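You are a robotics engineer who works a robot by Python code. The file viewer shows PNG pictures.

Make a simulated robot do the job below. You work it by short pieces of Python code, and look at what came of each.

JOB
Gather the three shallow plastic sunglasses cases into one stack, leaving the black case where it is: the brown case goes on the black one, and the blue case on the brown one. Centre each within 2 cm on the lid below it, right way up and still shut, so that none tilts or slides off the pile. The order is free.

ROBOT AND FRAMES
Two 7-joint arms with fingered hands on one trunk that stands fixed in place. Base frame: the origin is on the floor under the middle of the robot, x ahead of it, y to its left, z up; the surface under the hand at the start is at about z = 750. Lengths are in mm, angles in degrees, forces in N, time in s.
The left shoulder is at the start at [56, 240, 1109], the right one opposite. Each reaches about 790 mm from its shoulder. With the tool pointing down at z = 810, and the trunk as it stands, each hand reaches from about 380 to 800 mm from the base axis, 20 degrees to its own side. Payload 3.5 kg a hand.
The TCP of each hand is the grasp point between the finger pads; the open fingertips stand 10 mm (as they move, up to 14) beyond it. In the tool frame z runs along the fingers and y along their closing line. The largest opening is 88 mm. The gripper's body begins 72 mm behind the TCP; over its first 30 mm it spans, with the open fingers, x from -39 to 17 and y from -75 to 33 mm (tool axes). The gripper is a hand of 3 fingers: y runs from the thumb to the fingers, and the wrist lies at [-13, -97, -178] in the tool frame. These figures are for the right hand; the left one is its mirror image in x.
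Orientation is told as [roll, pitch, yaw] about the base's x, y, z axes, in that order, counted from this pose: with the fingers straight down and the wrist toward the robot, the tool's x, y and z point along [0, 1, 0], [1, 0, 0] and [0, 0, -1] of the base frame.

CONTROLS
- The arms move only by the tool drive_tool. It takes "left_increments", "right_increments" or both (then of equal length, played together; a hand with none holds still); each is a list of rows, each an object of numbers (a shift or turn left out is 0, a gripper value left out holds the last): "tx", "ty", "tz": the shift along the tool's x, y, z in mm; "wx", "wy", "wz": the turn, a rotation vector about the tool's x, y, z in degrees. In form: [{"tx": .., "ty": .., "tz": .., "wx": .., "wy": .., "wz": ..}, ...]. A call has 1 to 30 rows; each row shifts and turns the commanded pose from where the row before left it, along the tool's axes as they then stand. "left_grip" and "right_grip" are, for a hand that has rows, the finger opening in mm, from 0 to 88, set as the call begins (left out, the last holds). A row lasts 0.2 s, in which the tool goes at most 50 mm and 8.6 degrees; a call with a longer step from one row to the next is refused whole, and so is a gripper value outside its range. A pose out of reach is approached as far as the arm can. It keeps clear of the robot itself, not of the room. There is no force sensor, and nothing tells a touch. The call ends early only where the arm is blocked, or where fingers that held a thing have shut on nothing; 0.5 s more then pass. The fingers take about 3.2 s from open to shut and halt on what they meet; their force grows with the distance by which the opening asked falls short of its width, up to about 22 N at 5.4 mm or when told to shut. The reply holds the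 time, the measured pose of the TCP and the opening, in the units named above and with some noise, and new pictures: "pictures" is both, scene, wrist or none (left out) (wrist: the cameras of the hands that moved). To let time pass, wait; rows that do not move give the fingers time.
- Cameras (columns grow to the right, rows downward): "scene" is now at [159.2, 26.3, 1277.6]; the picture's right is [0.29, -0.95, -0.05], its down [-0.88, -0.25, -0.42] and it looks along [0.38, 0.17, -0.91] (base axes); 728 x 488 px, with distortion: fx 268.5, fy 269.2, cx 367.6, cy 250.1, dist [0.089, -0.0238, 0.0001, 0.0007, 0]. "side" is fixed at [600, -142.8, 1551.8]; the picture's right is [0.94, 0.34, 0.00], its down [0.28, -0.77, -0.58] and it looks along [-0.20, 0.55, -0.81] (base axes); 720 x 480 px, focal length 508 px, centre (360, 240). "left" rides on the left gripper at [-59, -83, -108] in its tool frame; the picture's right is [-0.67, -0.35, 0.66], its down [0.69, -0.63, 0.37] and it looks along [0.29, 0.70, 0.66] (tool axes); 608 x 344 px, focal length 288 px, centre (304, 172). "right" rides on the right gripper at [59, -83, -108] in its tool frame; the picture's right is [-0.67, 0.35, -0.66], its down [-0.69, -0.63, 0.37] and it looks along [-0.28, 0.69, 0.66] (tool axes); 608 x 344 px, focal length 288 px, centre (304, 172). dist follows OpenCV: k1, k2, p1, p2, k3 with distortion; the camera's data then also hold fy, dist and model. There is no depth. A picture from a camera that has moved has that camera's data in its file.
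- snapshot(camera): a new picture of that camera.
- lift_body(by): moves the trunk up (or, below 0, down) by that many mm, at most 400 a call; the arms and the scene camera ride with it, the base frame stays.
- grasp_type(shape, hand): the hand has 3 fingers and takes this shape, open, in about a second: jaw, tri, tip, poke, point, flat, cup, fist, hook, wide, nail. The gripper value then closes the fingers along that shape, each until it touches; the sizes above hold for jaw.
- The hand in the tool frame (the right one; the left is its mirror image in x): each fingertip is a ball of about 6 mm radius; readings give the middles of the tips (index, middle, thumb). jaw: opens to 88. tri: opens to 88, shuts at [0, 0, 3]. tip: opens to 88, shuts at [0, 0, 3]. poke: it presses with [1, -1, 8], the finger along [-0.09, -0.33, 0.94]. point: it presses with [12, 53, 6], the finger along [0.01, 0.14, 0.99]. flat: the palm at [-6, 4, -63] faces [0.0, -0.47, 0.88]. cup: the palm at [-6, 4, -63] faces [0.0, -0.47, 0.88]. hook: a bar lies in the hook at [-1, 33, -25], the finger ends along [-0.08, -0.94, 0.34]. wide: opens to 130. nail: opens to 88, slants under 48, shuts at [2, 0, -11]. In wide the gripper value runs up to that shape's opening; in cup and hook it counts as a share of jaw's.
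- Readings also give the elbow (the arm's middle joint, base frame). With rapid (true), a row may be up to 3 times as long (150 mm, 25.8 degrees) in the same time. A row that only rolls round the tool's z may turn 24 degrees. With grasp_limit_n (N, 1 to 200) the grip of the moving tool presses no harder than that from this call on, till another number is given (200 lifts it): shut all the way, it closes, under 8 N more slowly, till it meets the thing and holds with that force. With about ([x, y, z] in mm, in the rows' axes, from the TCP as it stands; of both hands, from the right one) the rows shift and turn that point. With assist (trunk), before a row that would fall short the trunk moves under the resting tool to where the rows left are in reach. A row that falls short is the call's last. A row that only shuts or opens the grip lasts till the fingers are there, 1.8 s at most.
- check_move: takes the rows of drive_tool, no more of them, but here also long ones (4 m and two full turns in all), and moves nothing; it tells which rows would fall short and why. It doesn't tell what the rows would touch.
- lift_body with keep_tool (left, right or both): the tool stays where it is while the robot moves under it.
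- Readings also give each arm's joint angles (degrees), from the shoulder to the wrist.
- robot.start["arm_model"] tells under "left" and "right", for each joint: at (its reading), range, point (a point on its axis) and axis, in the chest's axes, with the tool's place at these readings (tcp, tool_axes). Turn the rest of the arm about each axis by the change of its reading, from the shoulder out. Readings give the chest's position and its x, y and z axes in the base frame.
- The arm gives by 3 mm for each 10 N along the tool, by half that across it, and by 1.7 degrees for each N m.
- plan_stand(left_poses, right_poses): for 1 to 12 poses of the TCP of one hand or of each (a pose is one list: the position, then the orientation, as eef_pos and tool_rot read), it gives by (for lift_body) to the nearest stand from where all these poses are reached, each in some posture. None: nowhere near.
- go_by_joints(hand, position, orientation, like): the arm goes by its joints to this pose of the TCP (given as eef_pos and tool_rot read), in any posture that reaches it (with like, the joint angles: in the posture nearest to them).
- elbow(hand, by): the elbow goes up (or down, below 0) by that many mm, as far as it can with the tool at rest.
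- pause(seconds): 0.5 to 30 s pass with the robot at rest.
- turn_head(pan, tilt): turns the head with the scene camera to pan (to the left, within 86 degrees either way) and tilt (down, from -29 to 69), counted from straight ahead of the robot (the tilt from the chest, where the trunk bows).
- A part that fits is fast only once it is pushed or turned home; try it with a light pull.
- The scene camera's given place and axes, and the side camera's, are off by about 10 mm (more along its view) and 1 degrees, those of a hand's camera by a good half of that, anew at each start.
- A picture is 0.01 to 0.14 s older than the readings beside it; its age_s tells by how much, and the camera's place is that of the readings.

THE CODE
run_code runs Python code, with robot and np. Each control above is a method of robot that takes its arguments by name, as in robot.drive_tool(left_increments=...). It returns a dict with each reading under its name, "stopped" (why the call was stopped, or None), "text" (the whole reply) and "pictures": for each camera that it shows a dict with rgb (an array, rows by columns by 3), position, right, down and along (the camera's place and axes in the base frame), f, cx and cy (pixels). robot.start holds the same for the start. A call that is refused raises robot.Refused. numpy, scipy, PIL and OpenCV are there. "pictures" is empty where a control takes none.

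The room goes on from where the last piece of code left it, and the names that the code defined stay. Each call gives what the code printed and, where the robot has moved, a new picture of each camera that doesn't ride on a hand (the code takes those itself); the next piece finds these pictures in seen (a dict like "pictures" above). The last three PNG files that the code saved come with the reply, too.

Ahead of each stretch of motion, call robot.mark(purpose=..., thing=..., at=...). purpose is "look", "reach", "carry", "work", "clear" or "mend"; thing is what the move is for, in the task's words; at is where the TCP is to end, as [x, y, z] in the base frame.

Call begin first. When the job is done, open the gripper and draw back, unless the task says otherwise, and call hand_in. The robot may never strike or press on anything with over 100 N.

Request:
begin()

```text
The code runs in /workdir/runs/start0.
time_s: 0.0
left_eef_pos: [373.6, 418.7, 1025.3]
left_tool_rot: [-0.1, 0.1, 0.0]
left_grip_width: 87.7
left_shape: jaw
left_fingertips: [[-5.9, 49.0, 2.2], [9.3, 50.2, 3.1], [0.0, -49.7, 1.1]]
left_joint angles: [-30.9, 85.0, 60.5, 129.2, 110.8, -87.3, 55.3]
left_elbow: [23.3, 540.6, 1118.6]
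right_eef_pos: [465.7, 43.4, 973.1]
right_tool_rot: [0.0, 0.1, 0.0]
right_grip_width: 87.5
right_shape: jaw
right_fingertips: [[5.0, 49.0, 1.5], [-9.4, 49.8, 3.3], [0.0, -50.2, 1.1]]
right_joint angles: [119.8, 34.1, -90.9, 110.5, -138.6, 94.5, -101.7]
right_elbow: [371.2, -243.5, 1236.8]
trunk travel left (down, up): [-190.0, 265.0]
chest position: [28.9, 2.0, 1110.6]
chest axes: [[0.9823, -0.0005, -0.1872], [0.0002, 1.0, -0.0017], [0.1872, 0.0016, 0.9823]]
head pan, tilt: [17.5, 55.1]
at 0 s; pictures: scene, side
```

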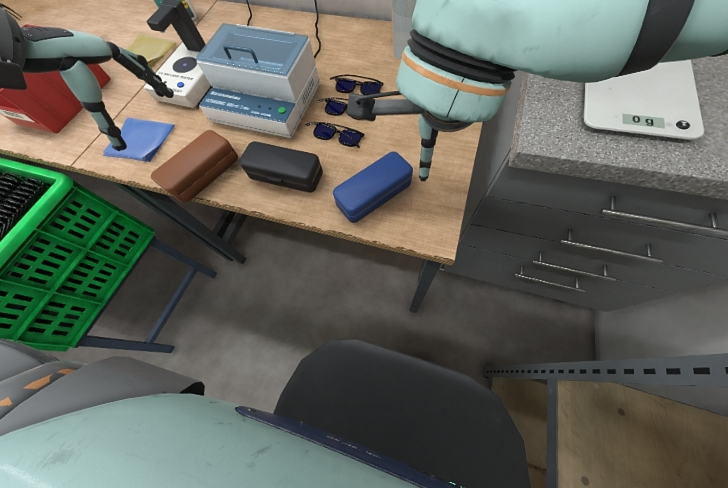

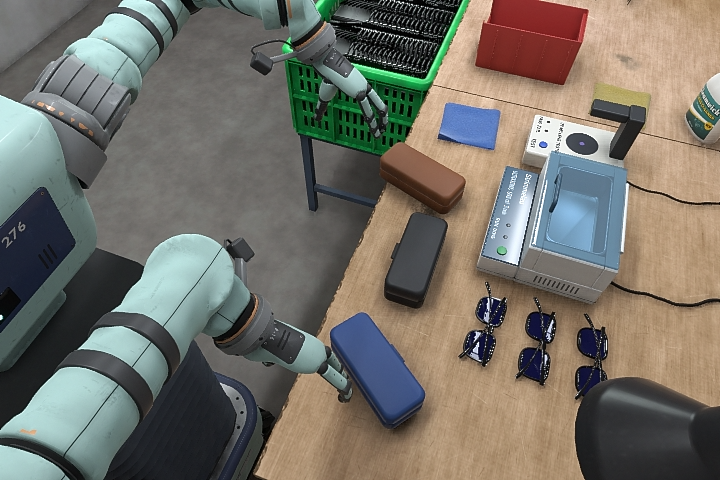

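```python
from PIL import Image
import cv2, json
print(robot.start.keys())
P=robot.start['pictures']
for k,v in P.items():
    print(k,{a:(b if a!='rgb' else b.shape) for a,b in v.items()})
print(robot.start['arm_model'])
def crop(p,box,s,name):
    im=Image.fromarray(p['rgb']).crop(box)
    im=im.resize((im.width*s,im.height*s),Image.BICUBIC); im.save(name)
crop(P['scene'],(130,110,430,240),4,'a.png')
crop(P['side'],(310,120,510,440),4,'b.png')
```

```text
dict_keys(['stopped', 'text', 'time_s', 'left_eef_pos', 'left_tool_rot', 'left_grip_width', 'left_shape', 'left_fingertips', 'left_joint angles', 'left_elbow', 'right_eef_pos', 'right_tool_rot', 'right_grip_width', 'right_shape', 'right_fingertips', 'right_joint angles', 'right_elbow', 'trunk travel left (down, up)', 'chest position', 'chest axes', 'head pan, tilt', 'pictures', 'arm_model'])
scene {'position': array([ 159.2,   26.3, 1277.6]), 'right': array([ 0.2946, -0.9541, -0.0545]), 'down': array([-0.8754, -0.2465, -0.4157]), 'along': array([ 0.3832,  0.1702, -0.9079]), 'f': 268.5, 'cx': 367.6, 'cy': 250.1, 'fy': 269.2, 'dist': array([ 0.089 , -0.0238,  0.0001,  0.0007,  0.    ]), 'model': 'radial', 'age_s': 0.05, 'rgb': (488, 728, 3)}
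right {'position': array([ 380.5,  104.8, 1080.8]), 'right': array([ 0.3483, -0.6696,  0.6559]), 'down': array([-0.6304, -0.6853, -0.3648]), 'along': array([ 0.6938, -0.2864, -0.6608]), 'f': 288.0, 'cx': 304.0, 'cy': 172.0, 'age_s': 0.05, 'rgb': (344, 608, 3)}
left {'position': array([ 292. ,  359.3, 1132.5]), 'right': array([-0.3493, -0.6711, -0.6539]), 'down': array([-0.6296,  0.685 , -0.3666]), 'along': array([ 0.6939,  0.2836, -0.6619]), 'f': 288.0, 'cx': 304.0, 'cy': 172.0, 'age_s': 0.023, 'rgb': (344, 608, 3)}
side {'position': array([ 600. , -142.8, 1551.8]), 'right': array([0.9405, 0.3399, 0.    ]), 'down': array([ 0.2765, -0.7652, -0.5813]), 'along': array([-0.1976,  0.5467, -0.8137]), 'f': 507.9, 'cx': 360.0, 'cy': 240.0, 'age_s': 0.045, 'rgb': (480, 720, 3)}
{'left': {'at': [-30.91, 85.02, 60.54, 129.16, 110.79, -87.3, 55.27], 'range': [[-66.0, 170.0], [-23.0, 147.0], [-147.0, 147.0], [2.0, 144.0], [-164.0, 164.0], [-164.0, 164.0], [-172.0, 172.0]], 'point': [[36.8, 171.1, 1.1], [26.5, 237.7, 3.9], [9.0, 326.2, 0.7], [-7.8, 538.2, 8.5], [73.5, 519.9, 56.0], [223.1, 427.2, 138.5], [263.9, 427.3, 101.6]], 'axis': [[0.0011, -0.9548, -0.2971], [0.8592, 0.1529, -0.4882], [0.1941, -0.9804, 0.0345], [0.5154, 0.072, -0.8539], [-0.7697, 0.4768, -0.4244], [-0.8483, -0.4928, -0.1936], [-0.7417, -0.0017, 0.6707]], 'slides': [False, False, False, False, False, False, False], 'tcp': [351.8, 414.9, -17.9], 'tool_axes': [[0.0, 1.0, 0.0025], [0.982, -0.0005, 0.1887], [0.1887, 0.0024, -0.982]]}, 'right': {'at': [119.79, 34.07, -90.85, 110.5, -138.63, 94.47, -101.74], 'range': [[-66.0, 170.0], [-23.0, 147.0], [-147.0, 147.0], [2.0, 144.0], [-164.0, 164.0], [-164.0, 164.0], [-172.0, 172.0]], 'point': [[36.9, -174.9, 0.5], [54.1, -233.5, 28.9], [129.0, -246.0, 77.9], [311.3, -247.4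, 187.6], [332.0, -155.4, 170.1], [322.8, 27.5, 104.9], [363.6, 27.6, 68.0]], 'axis': [[-0.0005, -0.9558, 0.2939], [0.4991, -0.2549, -0.8282], [0.8291, -0.1375, 0.5419], [-0.4953, 0.2692, 0.826], [-0.0474, 0.941, -0.335], [-0.1983, 0.1784, -0.9638], [0.7414, 0.0021, -0.6711]], 'slides': [False, False, False, False, False, False, False], 'tcp': [451.4, 40.7, -51.4], 'tool_axes': [[-0.0007, 1.0, 0.0024], [0.9821, 0.0002, 0.1882], [0.1882, 0.0025, -0.9821]]}}
at 0 s; pictures: a.png, b.png
```

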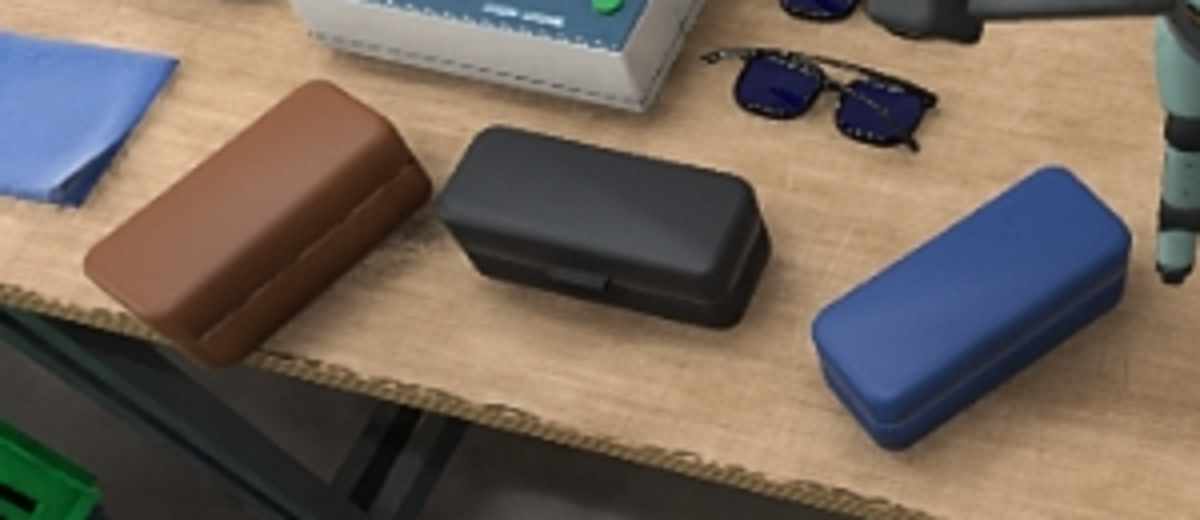

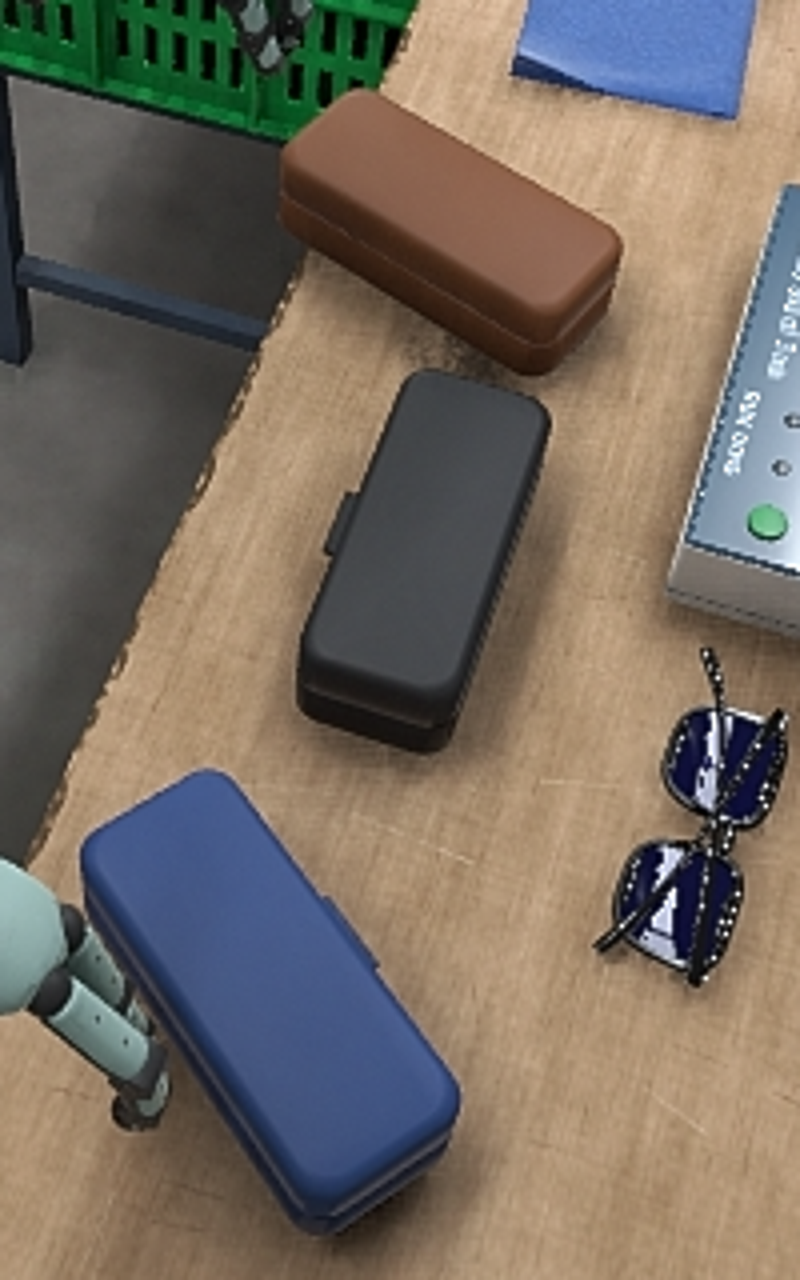

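```python
crop(P['left'],(0,0,608,344),2,'a.png')
crop(P['right'],(0,0,608,344),2,'b.png')
```

```text
at 0 s; pictures: a.png, b.png
```

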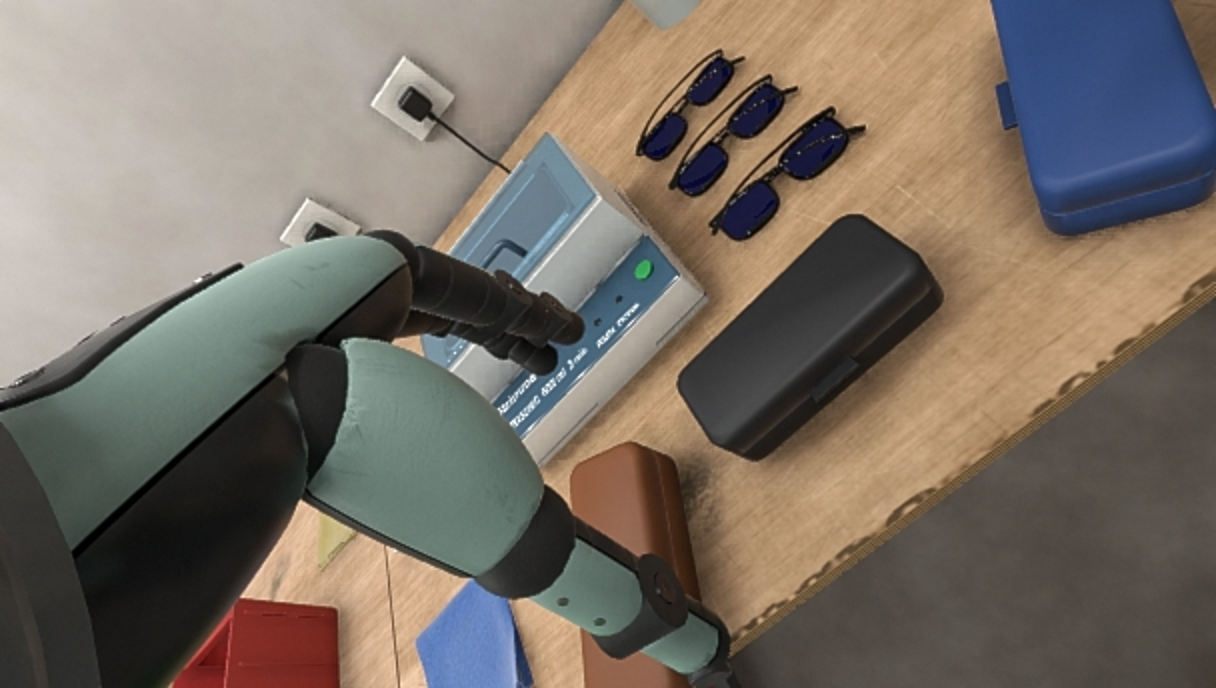

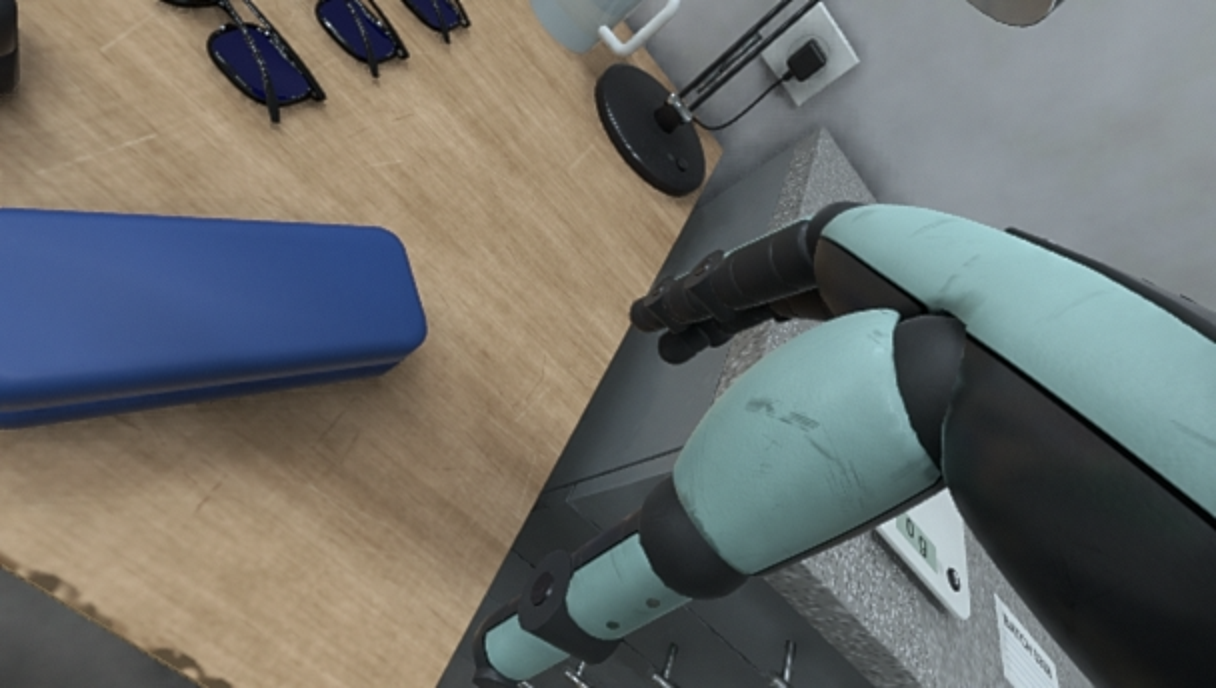

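```python
from scipy.spatial.transform import Rotation as Rot
from scipy.optimize import least_squares
def cam(p):
    R=np.array([p['right'],p['down'],p['along']],float)
    U,_,Vt=np.linalg.svd(R); R=U@Vt
    K=np.array([[p['f'],0,p['cx']],[0,p.get('fy',p['f']),p['cy']],[0,0,1.]])
    return dict(R=R,C=np.array(p['position'],float),K=K,D=np.array(p.get('dist',np.zeros(5)),float),rgb=p['rgb'])
def proj(c,X):
    X=np.atleast_2d(np.array(X,float)); Y=(X-c['C'])@c['R'].T
    x=Y[:,0]/Y[:,2]; y=Y[:,1]/Y[:,2]; r2=x*x+y*y; k1,k2,p1,p2,k3=c['D']
    f=1+k1*r2+k2*r2**2+k3*r2**3
    xd=x*f+2*p1*x*y+p2*(r2+2*x*x); yd=y*f+p1*(r2+2*y*y)+2*p2*x*y
    return np.c_[c['K'][0,0]*xd+c['K'][0,2],c['K'][1,1]*yd+c['K'][1,2]]
def ray(c,uv):
    n=cv2.undistortPoints(np.array([[uv]],float),c['K'],c['D'])[0,0]
    d=c['R'].T@np.array([n[0],n[1],1.]); return d/np.linalg.norm(d)
def onz(c,uv,z):
    d=ray(c,uv); return c['C']+d*(z-c['C'][2])/d[2]
def tri(obs):
    A=np.zeros((3,3));b=np.zeros(3)
    for c,uv in obs:
        d=ray(c,uv);M=np.eye(3)-np.outer(d,d);A+=M;b+=M@c['C']
    X=np.linalg.solve(A,b); return X,[np.round(proj(c,X)[0]-uv,1) for c,uv in obs]
C0={k:cam(v) for k,v in P.items()}
sc=lambda x,y:(130+x/4,110+y/4)
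sd=lambda x,y:(310+x/4,120+y/4)
h=lambda x,y:(x/2,y/2)
np.set_printoptions(precision=1,suppress=True)
print('green',tri([(C0['scene'],(281.5,110)),(C0['side'],sd(768,521)),(C0['left'],h(644,269))]))
print('black c',tri([(C0['scene'],sc(600,195)),(C0['side'],sd(430,530)),(C0['left'],h(797,325))]))
print('blue c',tri([(C0['scene'],sc(972,280)),(C0['side'],sd(270,980))]))
print('brown c',tri([(C0['scene'],sc(240,195)),(C0['side'],sd(452,195))]))
print('black tab',tri([(C0['scene'],sc(578,280)),(C0['side'],sd(338,523)),(C0['left'],h(838,380))]))
print('machine corner',tri([(C0['scene'],sc(645,110)),(C0['side'],sd(668,598)),(C0['left'],h(708,298))]))
for n,pts in dict(black=[(410,365),(555,400),(450,705),(298,665)],blue=[(210,762),(470,1095),(322,1205),(75,850)],brown=[(360,85),(630,238),(545,315),(275,155)]).items():
    print(n,[onz(C0['side'],sd(*p),800) for p in pts])
```

```text
green (array([665.5, 432.3, 805.7]), [array([1.4, 1.3]), array([ 1.7, -3.7]), array([ 1.9, -0.4])])
black c (array([523.3, 374.7, 801.9]), [array([1.4, 1.6]), array([ 0.5, -2. ]), array([-0.6, -0.9])])
blue c (array([524.1, 150.9, 801.1]), [array([1.2, 0.7]), array([ 0.9, -1.9])])
brown c (array([474.7, 584.6, 792.9]), [array([2.1, 0.9]), array([ 0.2, -2.1])])
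black tab (array([481.5, 379.4, 780. ]), [array([1. , 0.3]), array([ 1.3, -1.9]), array([2.2, 0.4])])
machine corner (array([635.3, 412.3, 754. ]), [array([0.9, 0.9]), array([ 2.2, -3.3]), array([ 2.6, -0.5])])
black [array([488.3, 459.2, 800. ]), array([558. , 462.1, 800. ]), array([556.1, 288.5, 800. ]), array([489.8, 285.2, 800. ])]
blue [array([470.1, 228.9, 800. ]), array([608.4, 130.8, 800. ]), array([568.8,  73.7, 800. ]), array([432.3, 173.1, 800. ])]
brown [array([409.8, 632.2, 800. ]), array([568.2, 574. , 800. ]), array([540.8, 511. , 800. ]), array([383.9, 568.3, 800. ])]
at 0 s; pictures: none, as the robot has not moved
```

```python
def boxpts(b,r=13,ft=6,fb=4):
    x,y,yaw,L,W,z0,z1=b
    pts=[]
    lev=[(z1-ft+ft*np.sin(a),ft-ft*np.cos(a)) for a in np.linspace(0,np.pi/2,5)]+[(z0+fb-fb*np.sin(a),fb-fb*np.cos(a)) for a in np.linspace(0,np.pi/2,4)]
    a=np.linspace(0,np.pi/2,7)
    for z,ins in lev:
        for sx,sy in((1,1),(1,-1),(-1,1),(-1,-1)):
            pts.append(np.c_[sx*(L/2-r+(r-ins)*np.cos(a)),sy*(W/2-r+(r-ins)*np.sin(a)),np.full(7,z)])
    pts=np.vstack(pts); c,s=np.cos(np.radians(yaw)),np.sin(np.radians(yaw))
    return np.c_[x+c*pts[:,0]-s*pts[:,1],y+s*pts[:,0]+c*pts[:,1],pts[:,2]]
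from scipy.spatial import ConvexHull
def sdist(uv,q):
    E=ConvexHull(uv).equations
    return (q@E[:,:2].T+E[:,2]).max(1)
def seg(c,name,b,s=4,pad=9):
    im=cv2.resize(c['rgb'],None,fx=s,fy=s,interpolation=cv2.INTER_CUBIC).astype(float)
    R,G,B=im[...,0],im[...,1],im[...,2]
    if name=='blue': m=(B-R>0)&(B>G)
    elif name=='black': m=(R<92)&(R-B<22)
    else: m=(G/(R+1)<0.72)&(R-B>18)&(R<175)
    uv=(proj(c,boxpts(b))+.5)*s-.5
    roi=np.zeros(m.shape,np.uint8); cv2.fillConvexPoly(roi,cv2.convexHull(uv.astype(np.int32)),1)
    roi=cv2.dilate(roi,np.ones((2*pad*s+1,)*2,np.uint8))
    m=(m&(roi>0)).astype(np.uint8)
    m=cv2.morphologyEx(m,cv2.MORPH_OPEN,np.ones((5,5),np.uint8));m=cv2.morphologyEx(m,cv2.MORPH_CLOSE,np.ones((9,9),np.uint8))
    cs,_=cv2.findContours(m,cv2.RETR_EXTERNAL,cv2.CHAIN_APPROX_NONE)
    q=max(cs,key=cv2.contourArea)[::8,0].astype(float); q=(q+.5)/s-.5
    H,W=c['rgb'].shape[:2]
    return q[(q[:,0]>2)&(q[:,1]>2)&(q[:,0]<W-3)&(q[:,1]<H-3)]
B0=dict(black=[523,374,91,172,68,750,802],blue=[522,151,-35.5,170,68,750,802],brown=[476,578,-20,170,68,750,800])
S={}
for cn,names in dict(scene=['black','blue','brown'],side=['black','blue','brown'],left=['black','blue','brown'],right=['blue']).items():
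    for n in names: S[cn,n]=seg(C0[cn],n,B0[n])
q=S['left','brown']; S['left','brown']=q[(q[:,1]<250)|((q[:,0]>342)&(q[:,1]<285))]
def show(c,boxes,pts,box,s,name,**kw):
    im=np.array(Image.fromarray(c['rgb']).crop(box).resize(((box[2]-box[0])*s,(box[3]-box[1])*s),Image.BICUBIC))
    T=lambda uv:((uv-np.array(box[:2])+.5)*s-.5)
    for b in boxes:
        uv=T(proj(c,boxpts(b,**kw) if len(b)==7 else b)); cv2.polylines(im,[cv2.convexHull(np.round(uv).astype(np.int32))],True,(0,255,0),1)
    for q in pts:
        for p in T(q): cv2.circle(im,tuple(np.round(p).astype(int).tolist()),1,(255,0,0),-1)
    Image.fromarray(im).save(name)
def showall(C,B,**kw):
    show(C['scene'],B.values(),[v for k,v in S.items() if k[0]=='scene'],(130,110,430,240),4,'a.png',**kw)
    show(C['side'],B.values(),[v for k,v in S.items() if k[0]=='side'],(310,120,510,440),3,'b.png',**kw)
    show(C['left'],B.values(),[v for k,v in S.items() if k[0]=='left'],(250,0,608,344),3,'c.png',**kw)
showall(C0,B0)
```

```text
at 0 s; pictures: a.png, b.png, c.png
```

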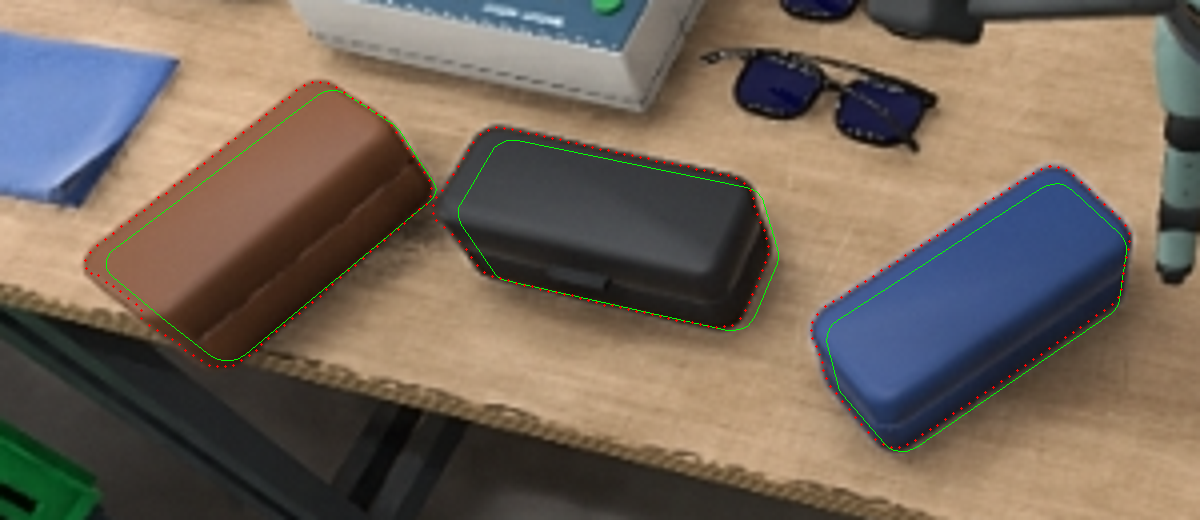

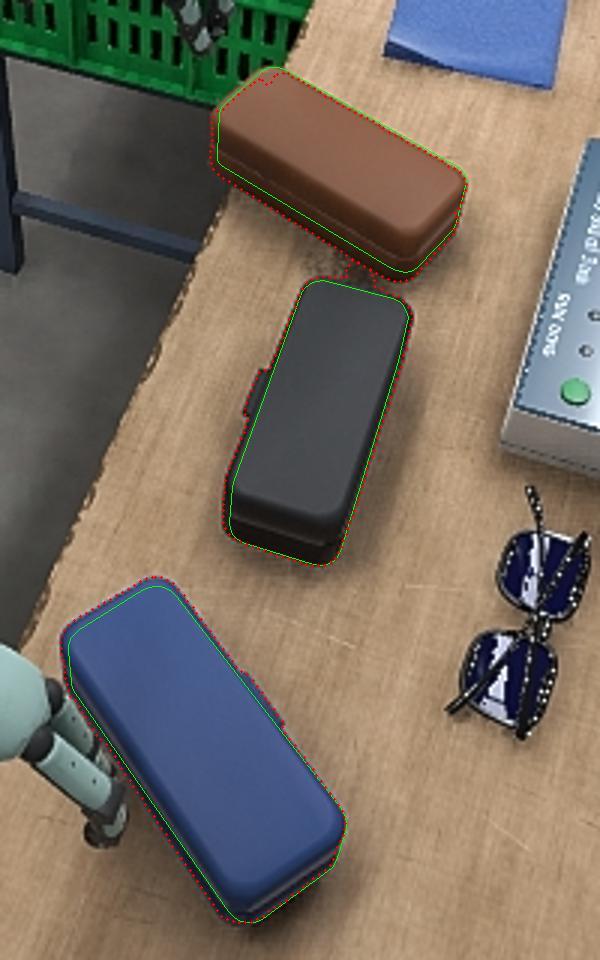

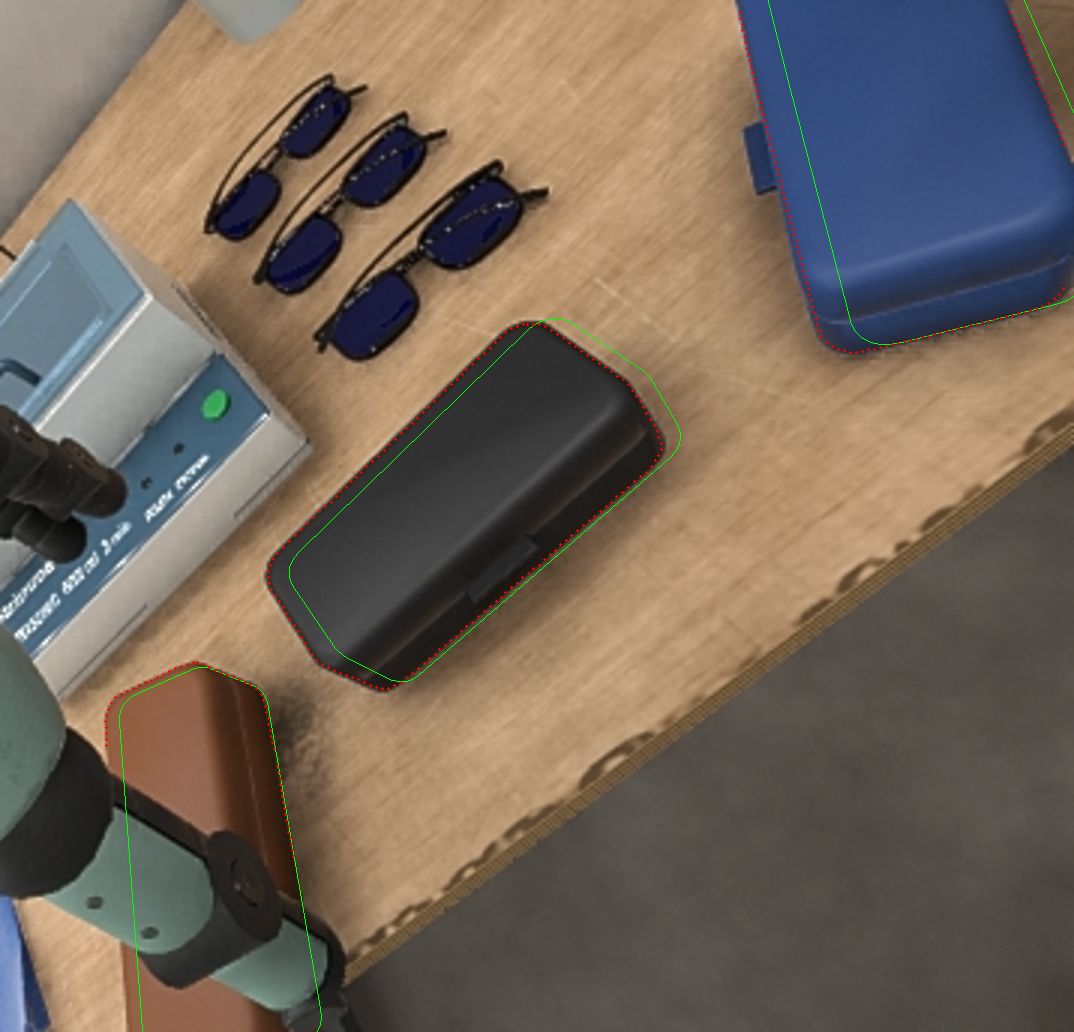

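```python
T0=np.array([[0,1,0],[1,0,0],[0,0,-1.]]).T
def Rtool(rpy): return Rot.from_euler('xyz',rpy,degrees=True).as_matrix()@T0
def tips(r,hand): return np.array(r[hand+'_eef_pos'])+np.array(r[hand+'_fingertips'])@Rtool(r[hand+'_tool_rot']).T
def tipcrops(C,r,combos,name,w=20,s=8):
    rows=[]
    for cn,hand in combos:
        uv=proj(C[cn],tips(r,hand)); row=[]
        for i in range(3):
            u,v=np.round(uv[i]).astype(int)
            im=np.array(Image.fromarray(C[cn]['rgb']).crop((u-w,v-w,u+w,v+w)).resize((2*w*s,2*w*s),Image.BICUBIC))
            im=(255*(im/255.)**0.7).astype(np.uint8)
            d=(tips(r,hand)[i]-C[cn]['C'])@C[cn]['R'][2]
            p=(uv[i]-[u-w,v-w]+.5)*s-.5
            cv2.circle(im,(int(p[0]),int(p[1])),int(6*C[cn]['K'][0,0]/d*s),(255,0,0),1)
            cv2.putText(im,f'{cn} {hand} {i}',(2,12),0,.45,(255,255,0))
            row.append(im)
        print(cn,hand,uv.round(1).tolist()); rows.append(np.hstack(row))
    Image.fromarray(np.vstack(rows)).save(name)
tipcrops(C0,robot.start,[('scene','left'),('scene','right'),('side','left'),('side','right')],'a.png')
tipcrops(C0,robot.start,[('left','left'),('right','right')],'b.png',w=40,s=4)
```

```text
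scene left [[170.4, 93.1], [162.0, 91.2], [121.1, 142.7]]
scene right [[433.5, 125.4], [442.9, 127.5], [422.0, 177.1]]
side left [[374.5, 129.8], [378.5, 124.0], [315.8, 111.9]]
side right [[347.0, 383.3], [343.2, 395.5], [268.2, 359.5]]
left left [[287.9, 163.2], [272.8, 179.1], [355.4, 328.9]]
right right [[324.4, 162.4], [337.2, 178.1], [258.4, 323.1]]
at 0 s; pictures: a.png, b.png
```

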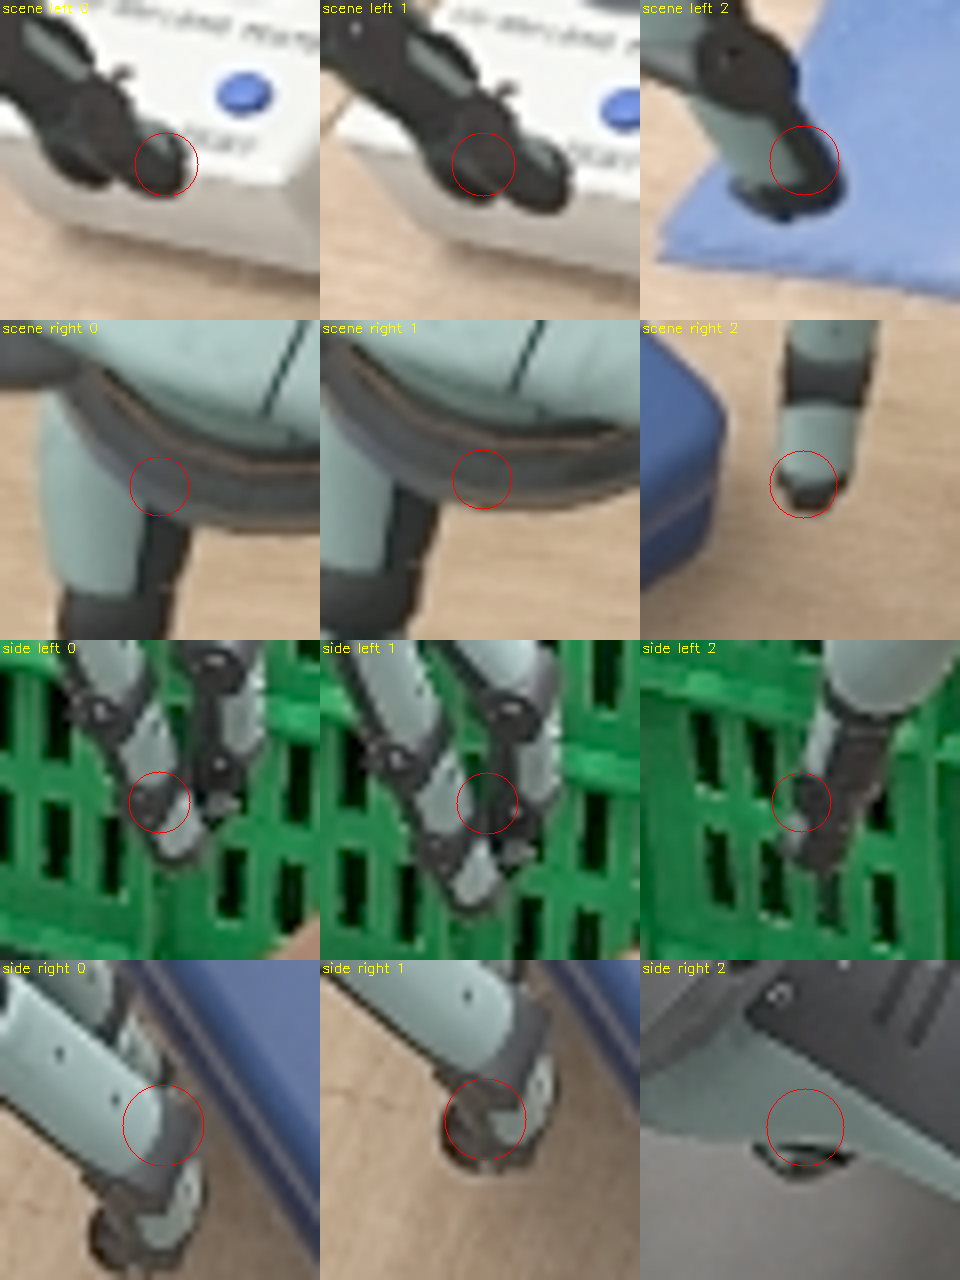

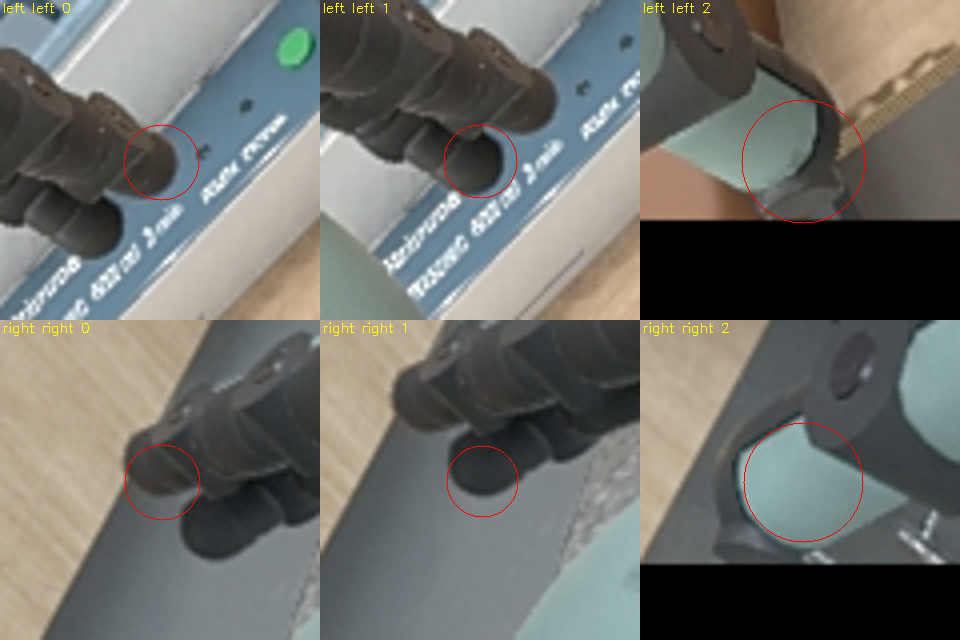

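```python
def adj(c,d):
    e=dict(c); e['R']=Rot.from_rotvec(np.radians(d[3:])).as_matrix()@c['R']; e['C']=c['C']+c['R'].T@d[:3]; return e
CN=['scene','side','left','right']; BN=['black','blue','brown']
sig={k:np.array([6,6,10,.6,.6,.6])*(1 if k in('scene','side') else .6) for k in CN}
tl,tr=tips(robot.start,'left'),tips(robot.start,'right')
TO=[('scene',tl[0],(169.3,93.5),1),('scene',tl[1],(161.3,92),1),('scene',tl[2],(121,145.5),2),('scene',tr[2],(423,176.7),1.5),
('side',tl[0],(376.5,134),1.5),('side',tl[1],(381,128.5),1.5),('side',tl[2],(317,116.5),1.5),('side',tr[1],(343,397),1.5),
('left',tl[0],(284,163.5),2),('left',tl[1],(270.5,179.5),2),('left',tl[2],(352,330),6),('right',tr[0],(323,157),2),('right',tr[1],(336.7,173.5),2),('right',tr[2],(252,325),6)]
PO=[[('scene',(281.0,109.5)),('side',np.array(sd(768,521))-.5),('left',np.array(h(644,269))-.5)],
[('scene',np.array(sc(645,110))-.5),('side',np.array(sd(668,598))-.5),('left',np.array(h(708,298))-.5)]]
def unpack(x):
    D={k:x[6*i:6*i+6] for i,k in enumerate(CN)}
    z0=x[24]; kw=dict(r=x[25],ft=x[26],fb=x[27])
    B={n:[*x[28+6*i:33+6*i],z0,z0+x[33+6*i]] for i,n in enumerate(BN)}
    return D,B,kw,x[46:].reshape(-1,3)
def res(x):
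    D,B,kw,X=unpack(x); C={k:adj(C0[k],D[k]) for k in CN}
    o=[D[k]/sig[k] for k in CN]+[[(x[24]-750)/3]]
    bp={n:boxpts(B[n],**kw) for n in BN}
    for (cn,n),q in S.items():
        d=sdist(proj(C[cn],bp[n]),q); o.append(np.sign(d)*np.sqrt(np.log1p((d/.5)**2))*.6)
    for cn,Xt,uv,s in TO: o.append((proj(C[cn],Xt)[0]-uv)/s)
    for Xi,ob in zip(X,PO):
        for cn,uv in ob:o.append((proj(C[cn],Xi)[0]-uv)/.8)
    return np.concatenate(o)
x0=np.r_[np.zeros(24),750,13,6,4,523,376,91,172,70,54,522,151,-35.5,172,70,54,476,578,-20,172,70,54,665,432,805,635,412,754]
sol=least_squares(res,x0,max_nfev=60,x_scale='jac')
D1,B1,KW,X1=unpack(sol.x); C1={k:adj(C0[k],D1[k]) for k in CN}
print(sol.cost,D1,KW,X1)
for n in BN: print(n,np.array(B1[n]))
print(np.sqrt(np.diag(np.linalg.inv(sol.jac.T@sol.jac)))[24:46])
showall(C1,B1,**KW)
```

```text
121.04510281441581 {'scene': array([ 0.2, -3.6,  4.1,  0.5,  0.4, -0.5]), 'side': array([ 0.1,  2.2, -1. , -0.6,  0.1,  0.8]), 'left': array([ 1.1, -0.4, -4.4,  0.2, -0.2, -0.5]), 'right': array([ 3.1, -0.2, -1.9,  0.7,  0.4, -0.5])} {'r': np.float64(14.658476278346381), 'ft': np.float64(8.5172313366299), 'fb': np.float64(12.91656674004967)} [[659.7 432.4 810.6]
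 [629.5 413.2 759.5]]
black [519.4 381.   90.2 173.6  72.7 749.3 809.3]
blue [519.1 156.6 -35.7 174.3  72.8 749.3 809.8]
brown [470.5 577.2 -19.7 172.3  72.4 749.3 810.5]
[2.1 0.5 2.9 2.5 1.3 1.  0.2 0.9 0.5 2.5 1.2 0.8 0.2 0.9 0.4 2.7 1.5 1.8
 0.3 0.9 1.  2.4]
at 0 s; pictures: a.png, b.png, c.png
```

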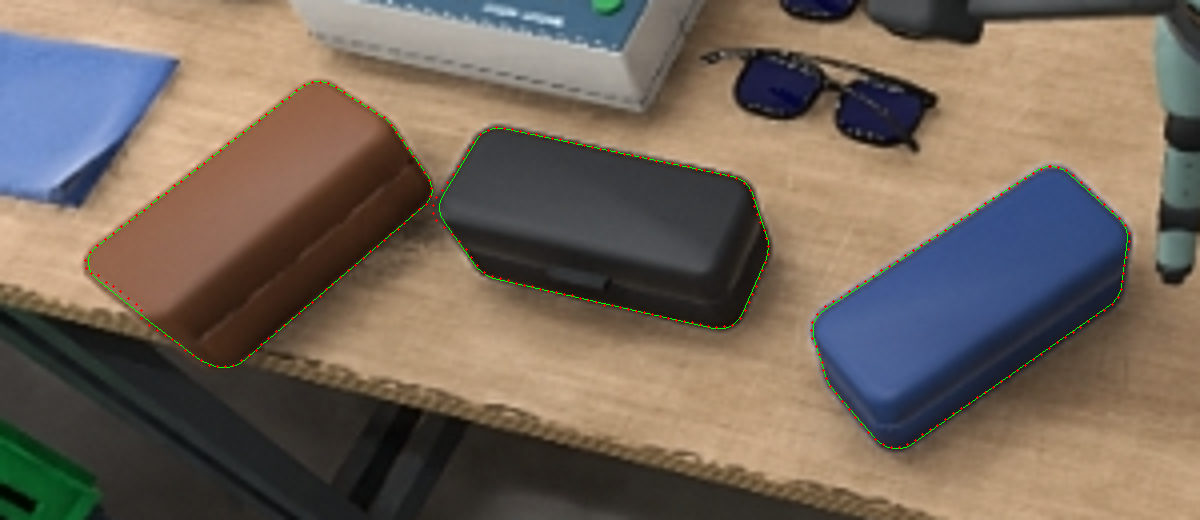

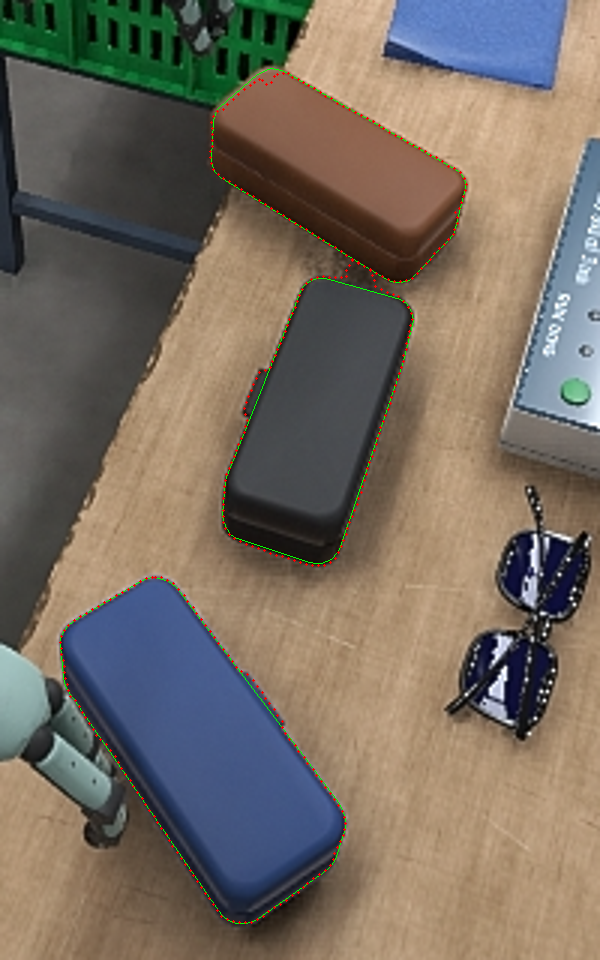

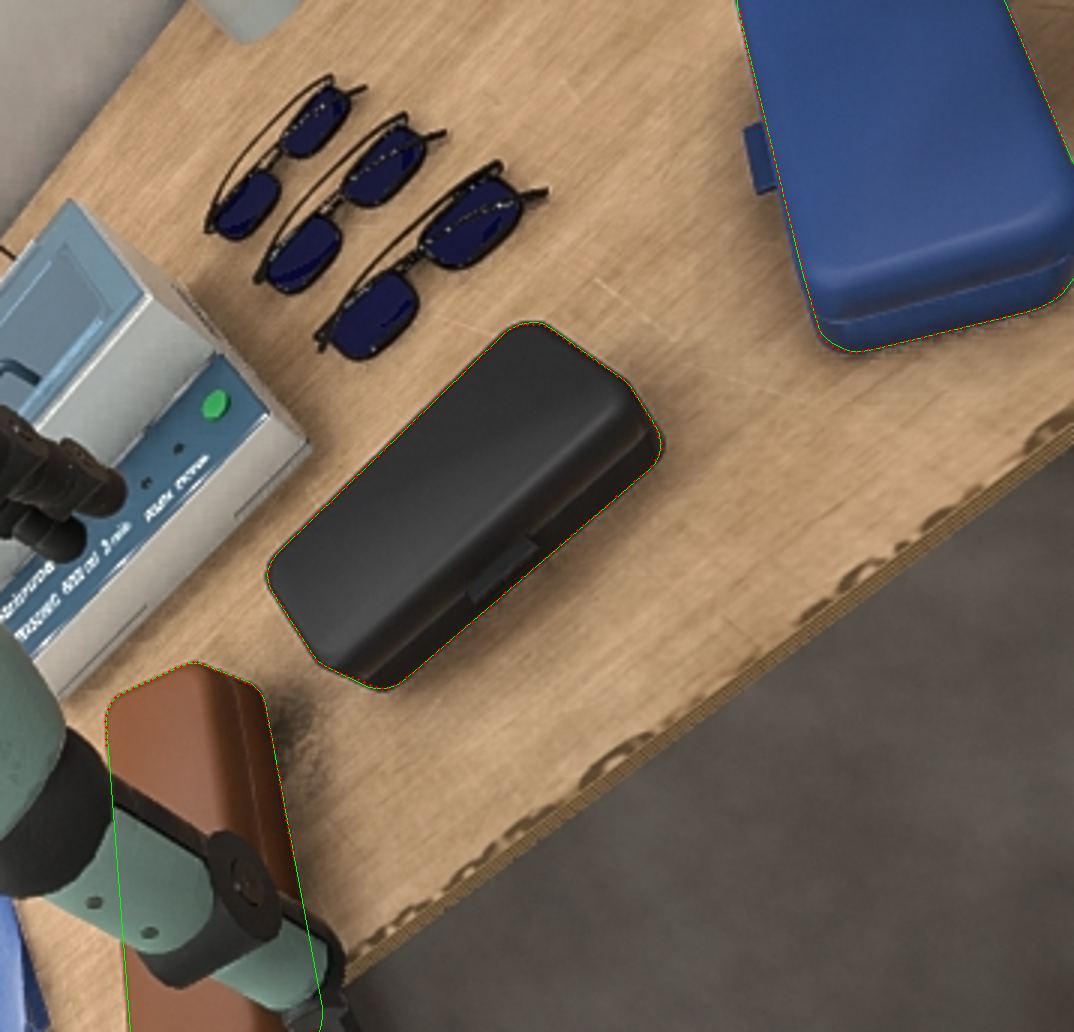

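```python
def planeview(c,O,u,v,ur,vr,s=5,grid=10,gam=.75):
    a=np.arange(ur[0],ur[1],1/s); b=np.arange(vr[0],vr[1],1/s)
    A,Bb=np.meshgrid(a,b); X=np.array(O)+A.reshape(-1,1)*np.array(u)+Bb.reshape(-1,1)*np.array(v)
    uv=proj(c,X).astype(np.float32)
    im=cv2.remap(c['rgb'],uv[:,0].reshape(A.shape),uv[:,1].reshape(A.shape),cv2.INTER_CUBIC)
    im=(255*(im/255.)**gam).astype(np.uint8)
    for i in range(int(np.ceil(ur[0]/grid))*grid,ur[1],grid):
        for j in range(int(np.ceil(vr[0]/grid))*grid,vr[1],grid):
            cv2.circle(im,(int((i-ur[0])*s),int((j-vr[0])*s)),2 if i*j==0 else 1,(255,0,0) if i*j==0 else (255,255,0),-1)
    for i in range(int(np.ceil(ur[0]/20))*20,ur[1],20): cv2.putText(im,str(i),(int((i-ur[0])*s)-8,12),0,.4,(255,0,255))
    for j in range(int(np.ceil(vr[0]/20))*20,vr[1],20): cv2.putText(im,str(j),(2,int((j-vr[0])*s)+4),0,.4,(255,0,255))
    return im
r0=robot.start; Rl=Rtool(r0['left_tool_rot']); pl=np.array(r0['left_eef_pos'])
ims=[planeview(C1[k],pl+Rl[:,0]*-5,Rl[:,1],Rl[:,2],(-80,80),(-110,20),s=3) for k in('scene','side','left')]
Image.fromarray(np.hstack(ims)).save('a.png')
def axes(b):
    a=np.radians(b[2]); return np.array([np.cos(a),np.sin(a),0]),np.array([-np.sin(a),np.cos(a),0])
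ims=[]
for n,cn,sgn in [('black','scene',1),('black','left',1),('brown','scene',-1),('brown','side',-1)]:
    b=B1[n];u,v=axes(b)
    ims.append(planeview(C1[cn],np.array([b[0],b[1],750])+sgn*v*b[4]/2,u,[0,0,-1],(-100,100),(-70,10),s=4))
Image.fromarray(np.vstack(ims)).save('b.png')
ims=[]
for n,cn in [('black','side'),('blue','side'),('brown','side')]:
    b=B1[n];u,v=axes(b)
    ims.append(planeview(C1[cn],np.array([b[0],b[1],787]),u,-v,(-100,100),(-60,60),s=3))
Image.fromarray(np.vstack(ims)).save('c.png')
l3=lambda x,y:(250+(x+.5)/3-.5,(y+.5)/3-.5)
print(tri([(C1['left'],l3(743,127)),(C1['side'],np.array(sd(380,965))-.4)]))
print(tri([(C1['left'],l3(755,188)),(C1['side'],np.array(sd(329,897))-.4)]))
```

```text
(array([560. , 181.8, 786.7]), [array([ 0.2, -0. ]), array([ 0.1, -0. ])])
(array([532.1, 202.2, 787.4]), [array([ 0.4, -0. ]), array([ 0.3, -0.1])])
at 0 s; pictures: a.png, b.png, c.png
```

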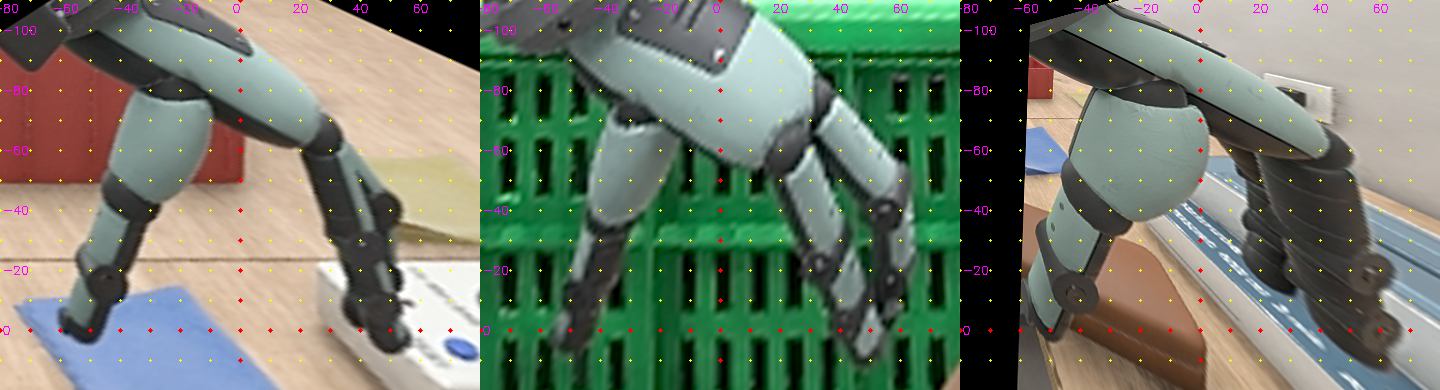

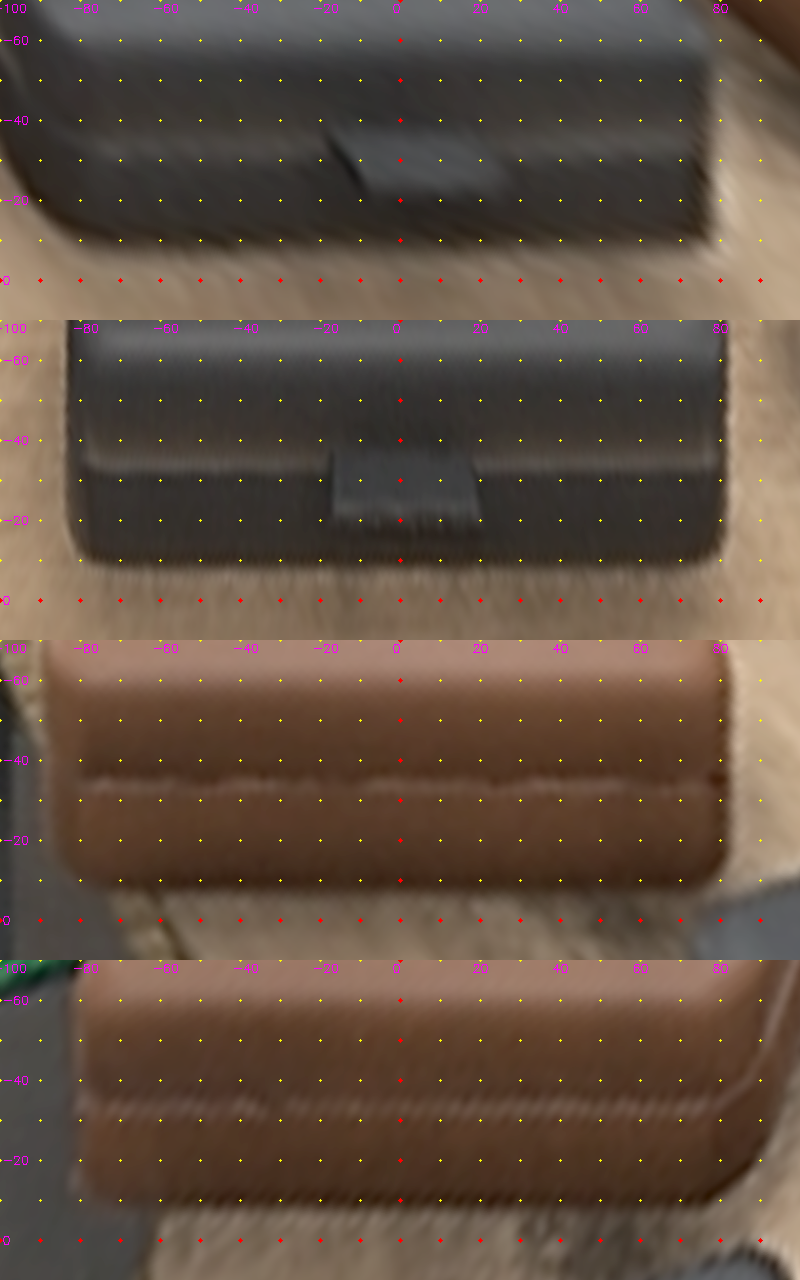

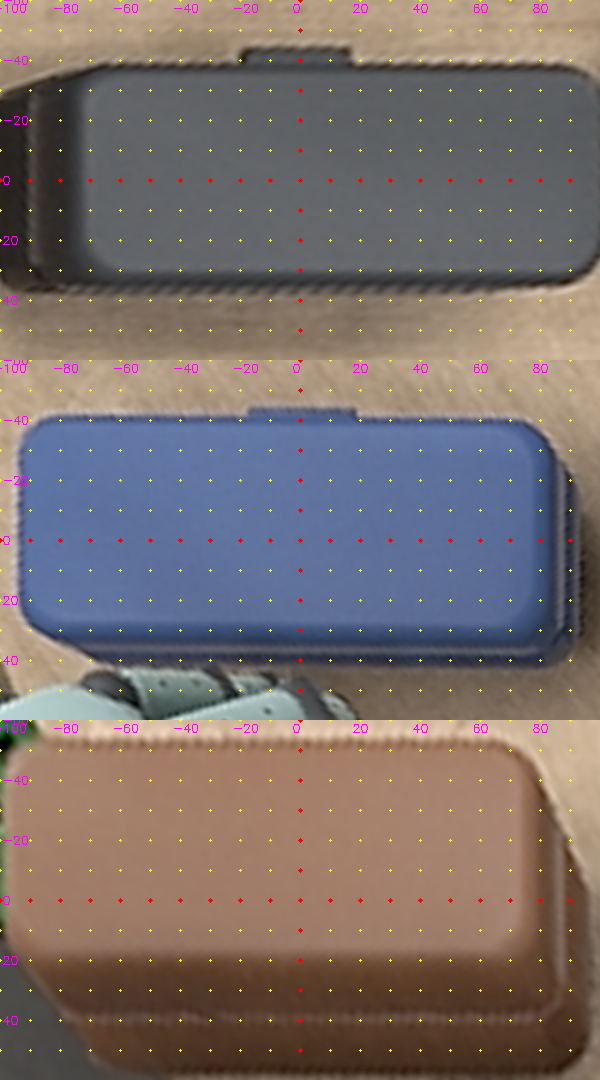

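```python
def zoom(c,box,s,gam=.7):
    im=np.array(Image.fromarray(c['rgb']).crop(box).resize(((box[2]-box[0])*s,(box[3]-box[1])*s),Image.BICUBIC))
    return (255*(im/255.)**gam).astype(np.uint8)
Image.fromarray(zoom(C1['scene'],(50,20,190,160),7)).save('a.png')
Image.fromarray(zoom(C1['side'],(300,45,400,145),9)).save('b.png')
# plane of the index finger, and of the thumb
ims=[planeview(C1[k],pl+Rl[:,0]*-6,Rl[:,1],Rl[:,2]+Rl[:,0]*.1,(10,75),(-80,15),s=7) for k in('scene','side')]
ims+=[planeview(C1['scene'],pl,Rl[:,1],Rl[:,2]+Rl[:,0]*.1,(-70,-5),(-80,15),s=7)]
Image.fromarray(np.hstack(ims)).save('c.png')
for hand,poses in [('left',[[470,577,787,0,21,-109.7],[519,381,847,0,21,0],[519,157,787,0,21,-125.7],[519,381,907,0,21,0]]),('left',[[470,577,787,0,-21,70.3],[519,381,847,0,-21,0],[519,157,787,0,-21,54.3],[519,381,907,0,-21,0]]),('right',[[519,381,907,0,-21,0]])]:
    print(robot.plan_stand(**{hand+'_poses':poses})['text'])
```

```text
by: -100.0
by: 0.0
by: None
at 0 s; pictures: scene, side, a.png, b.png, c.png
```

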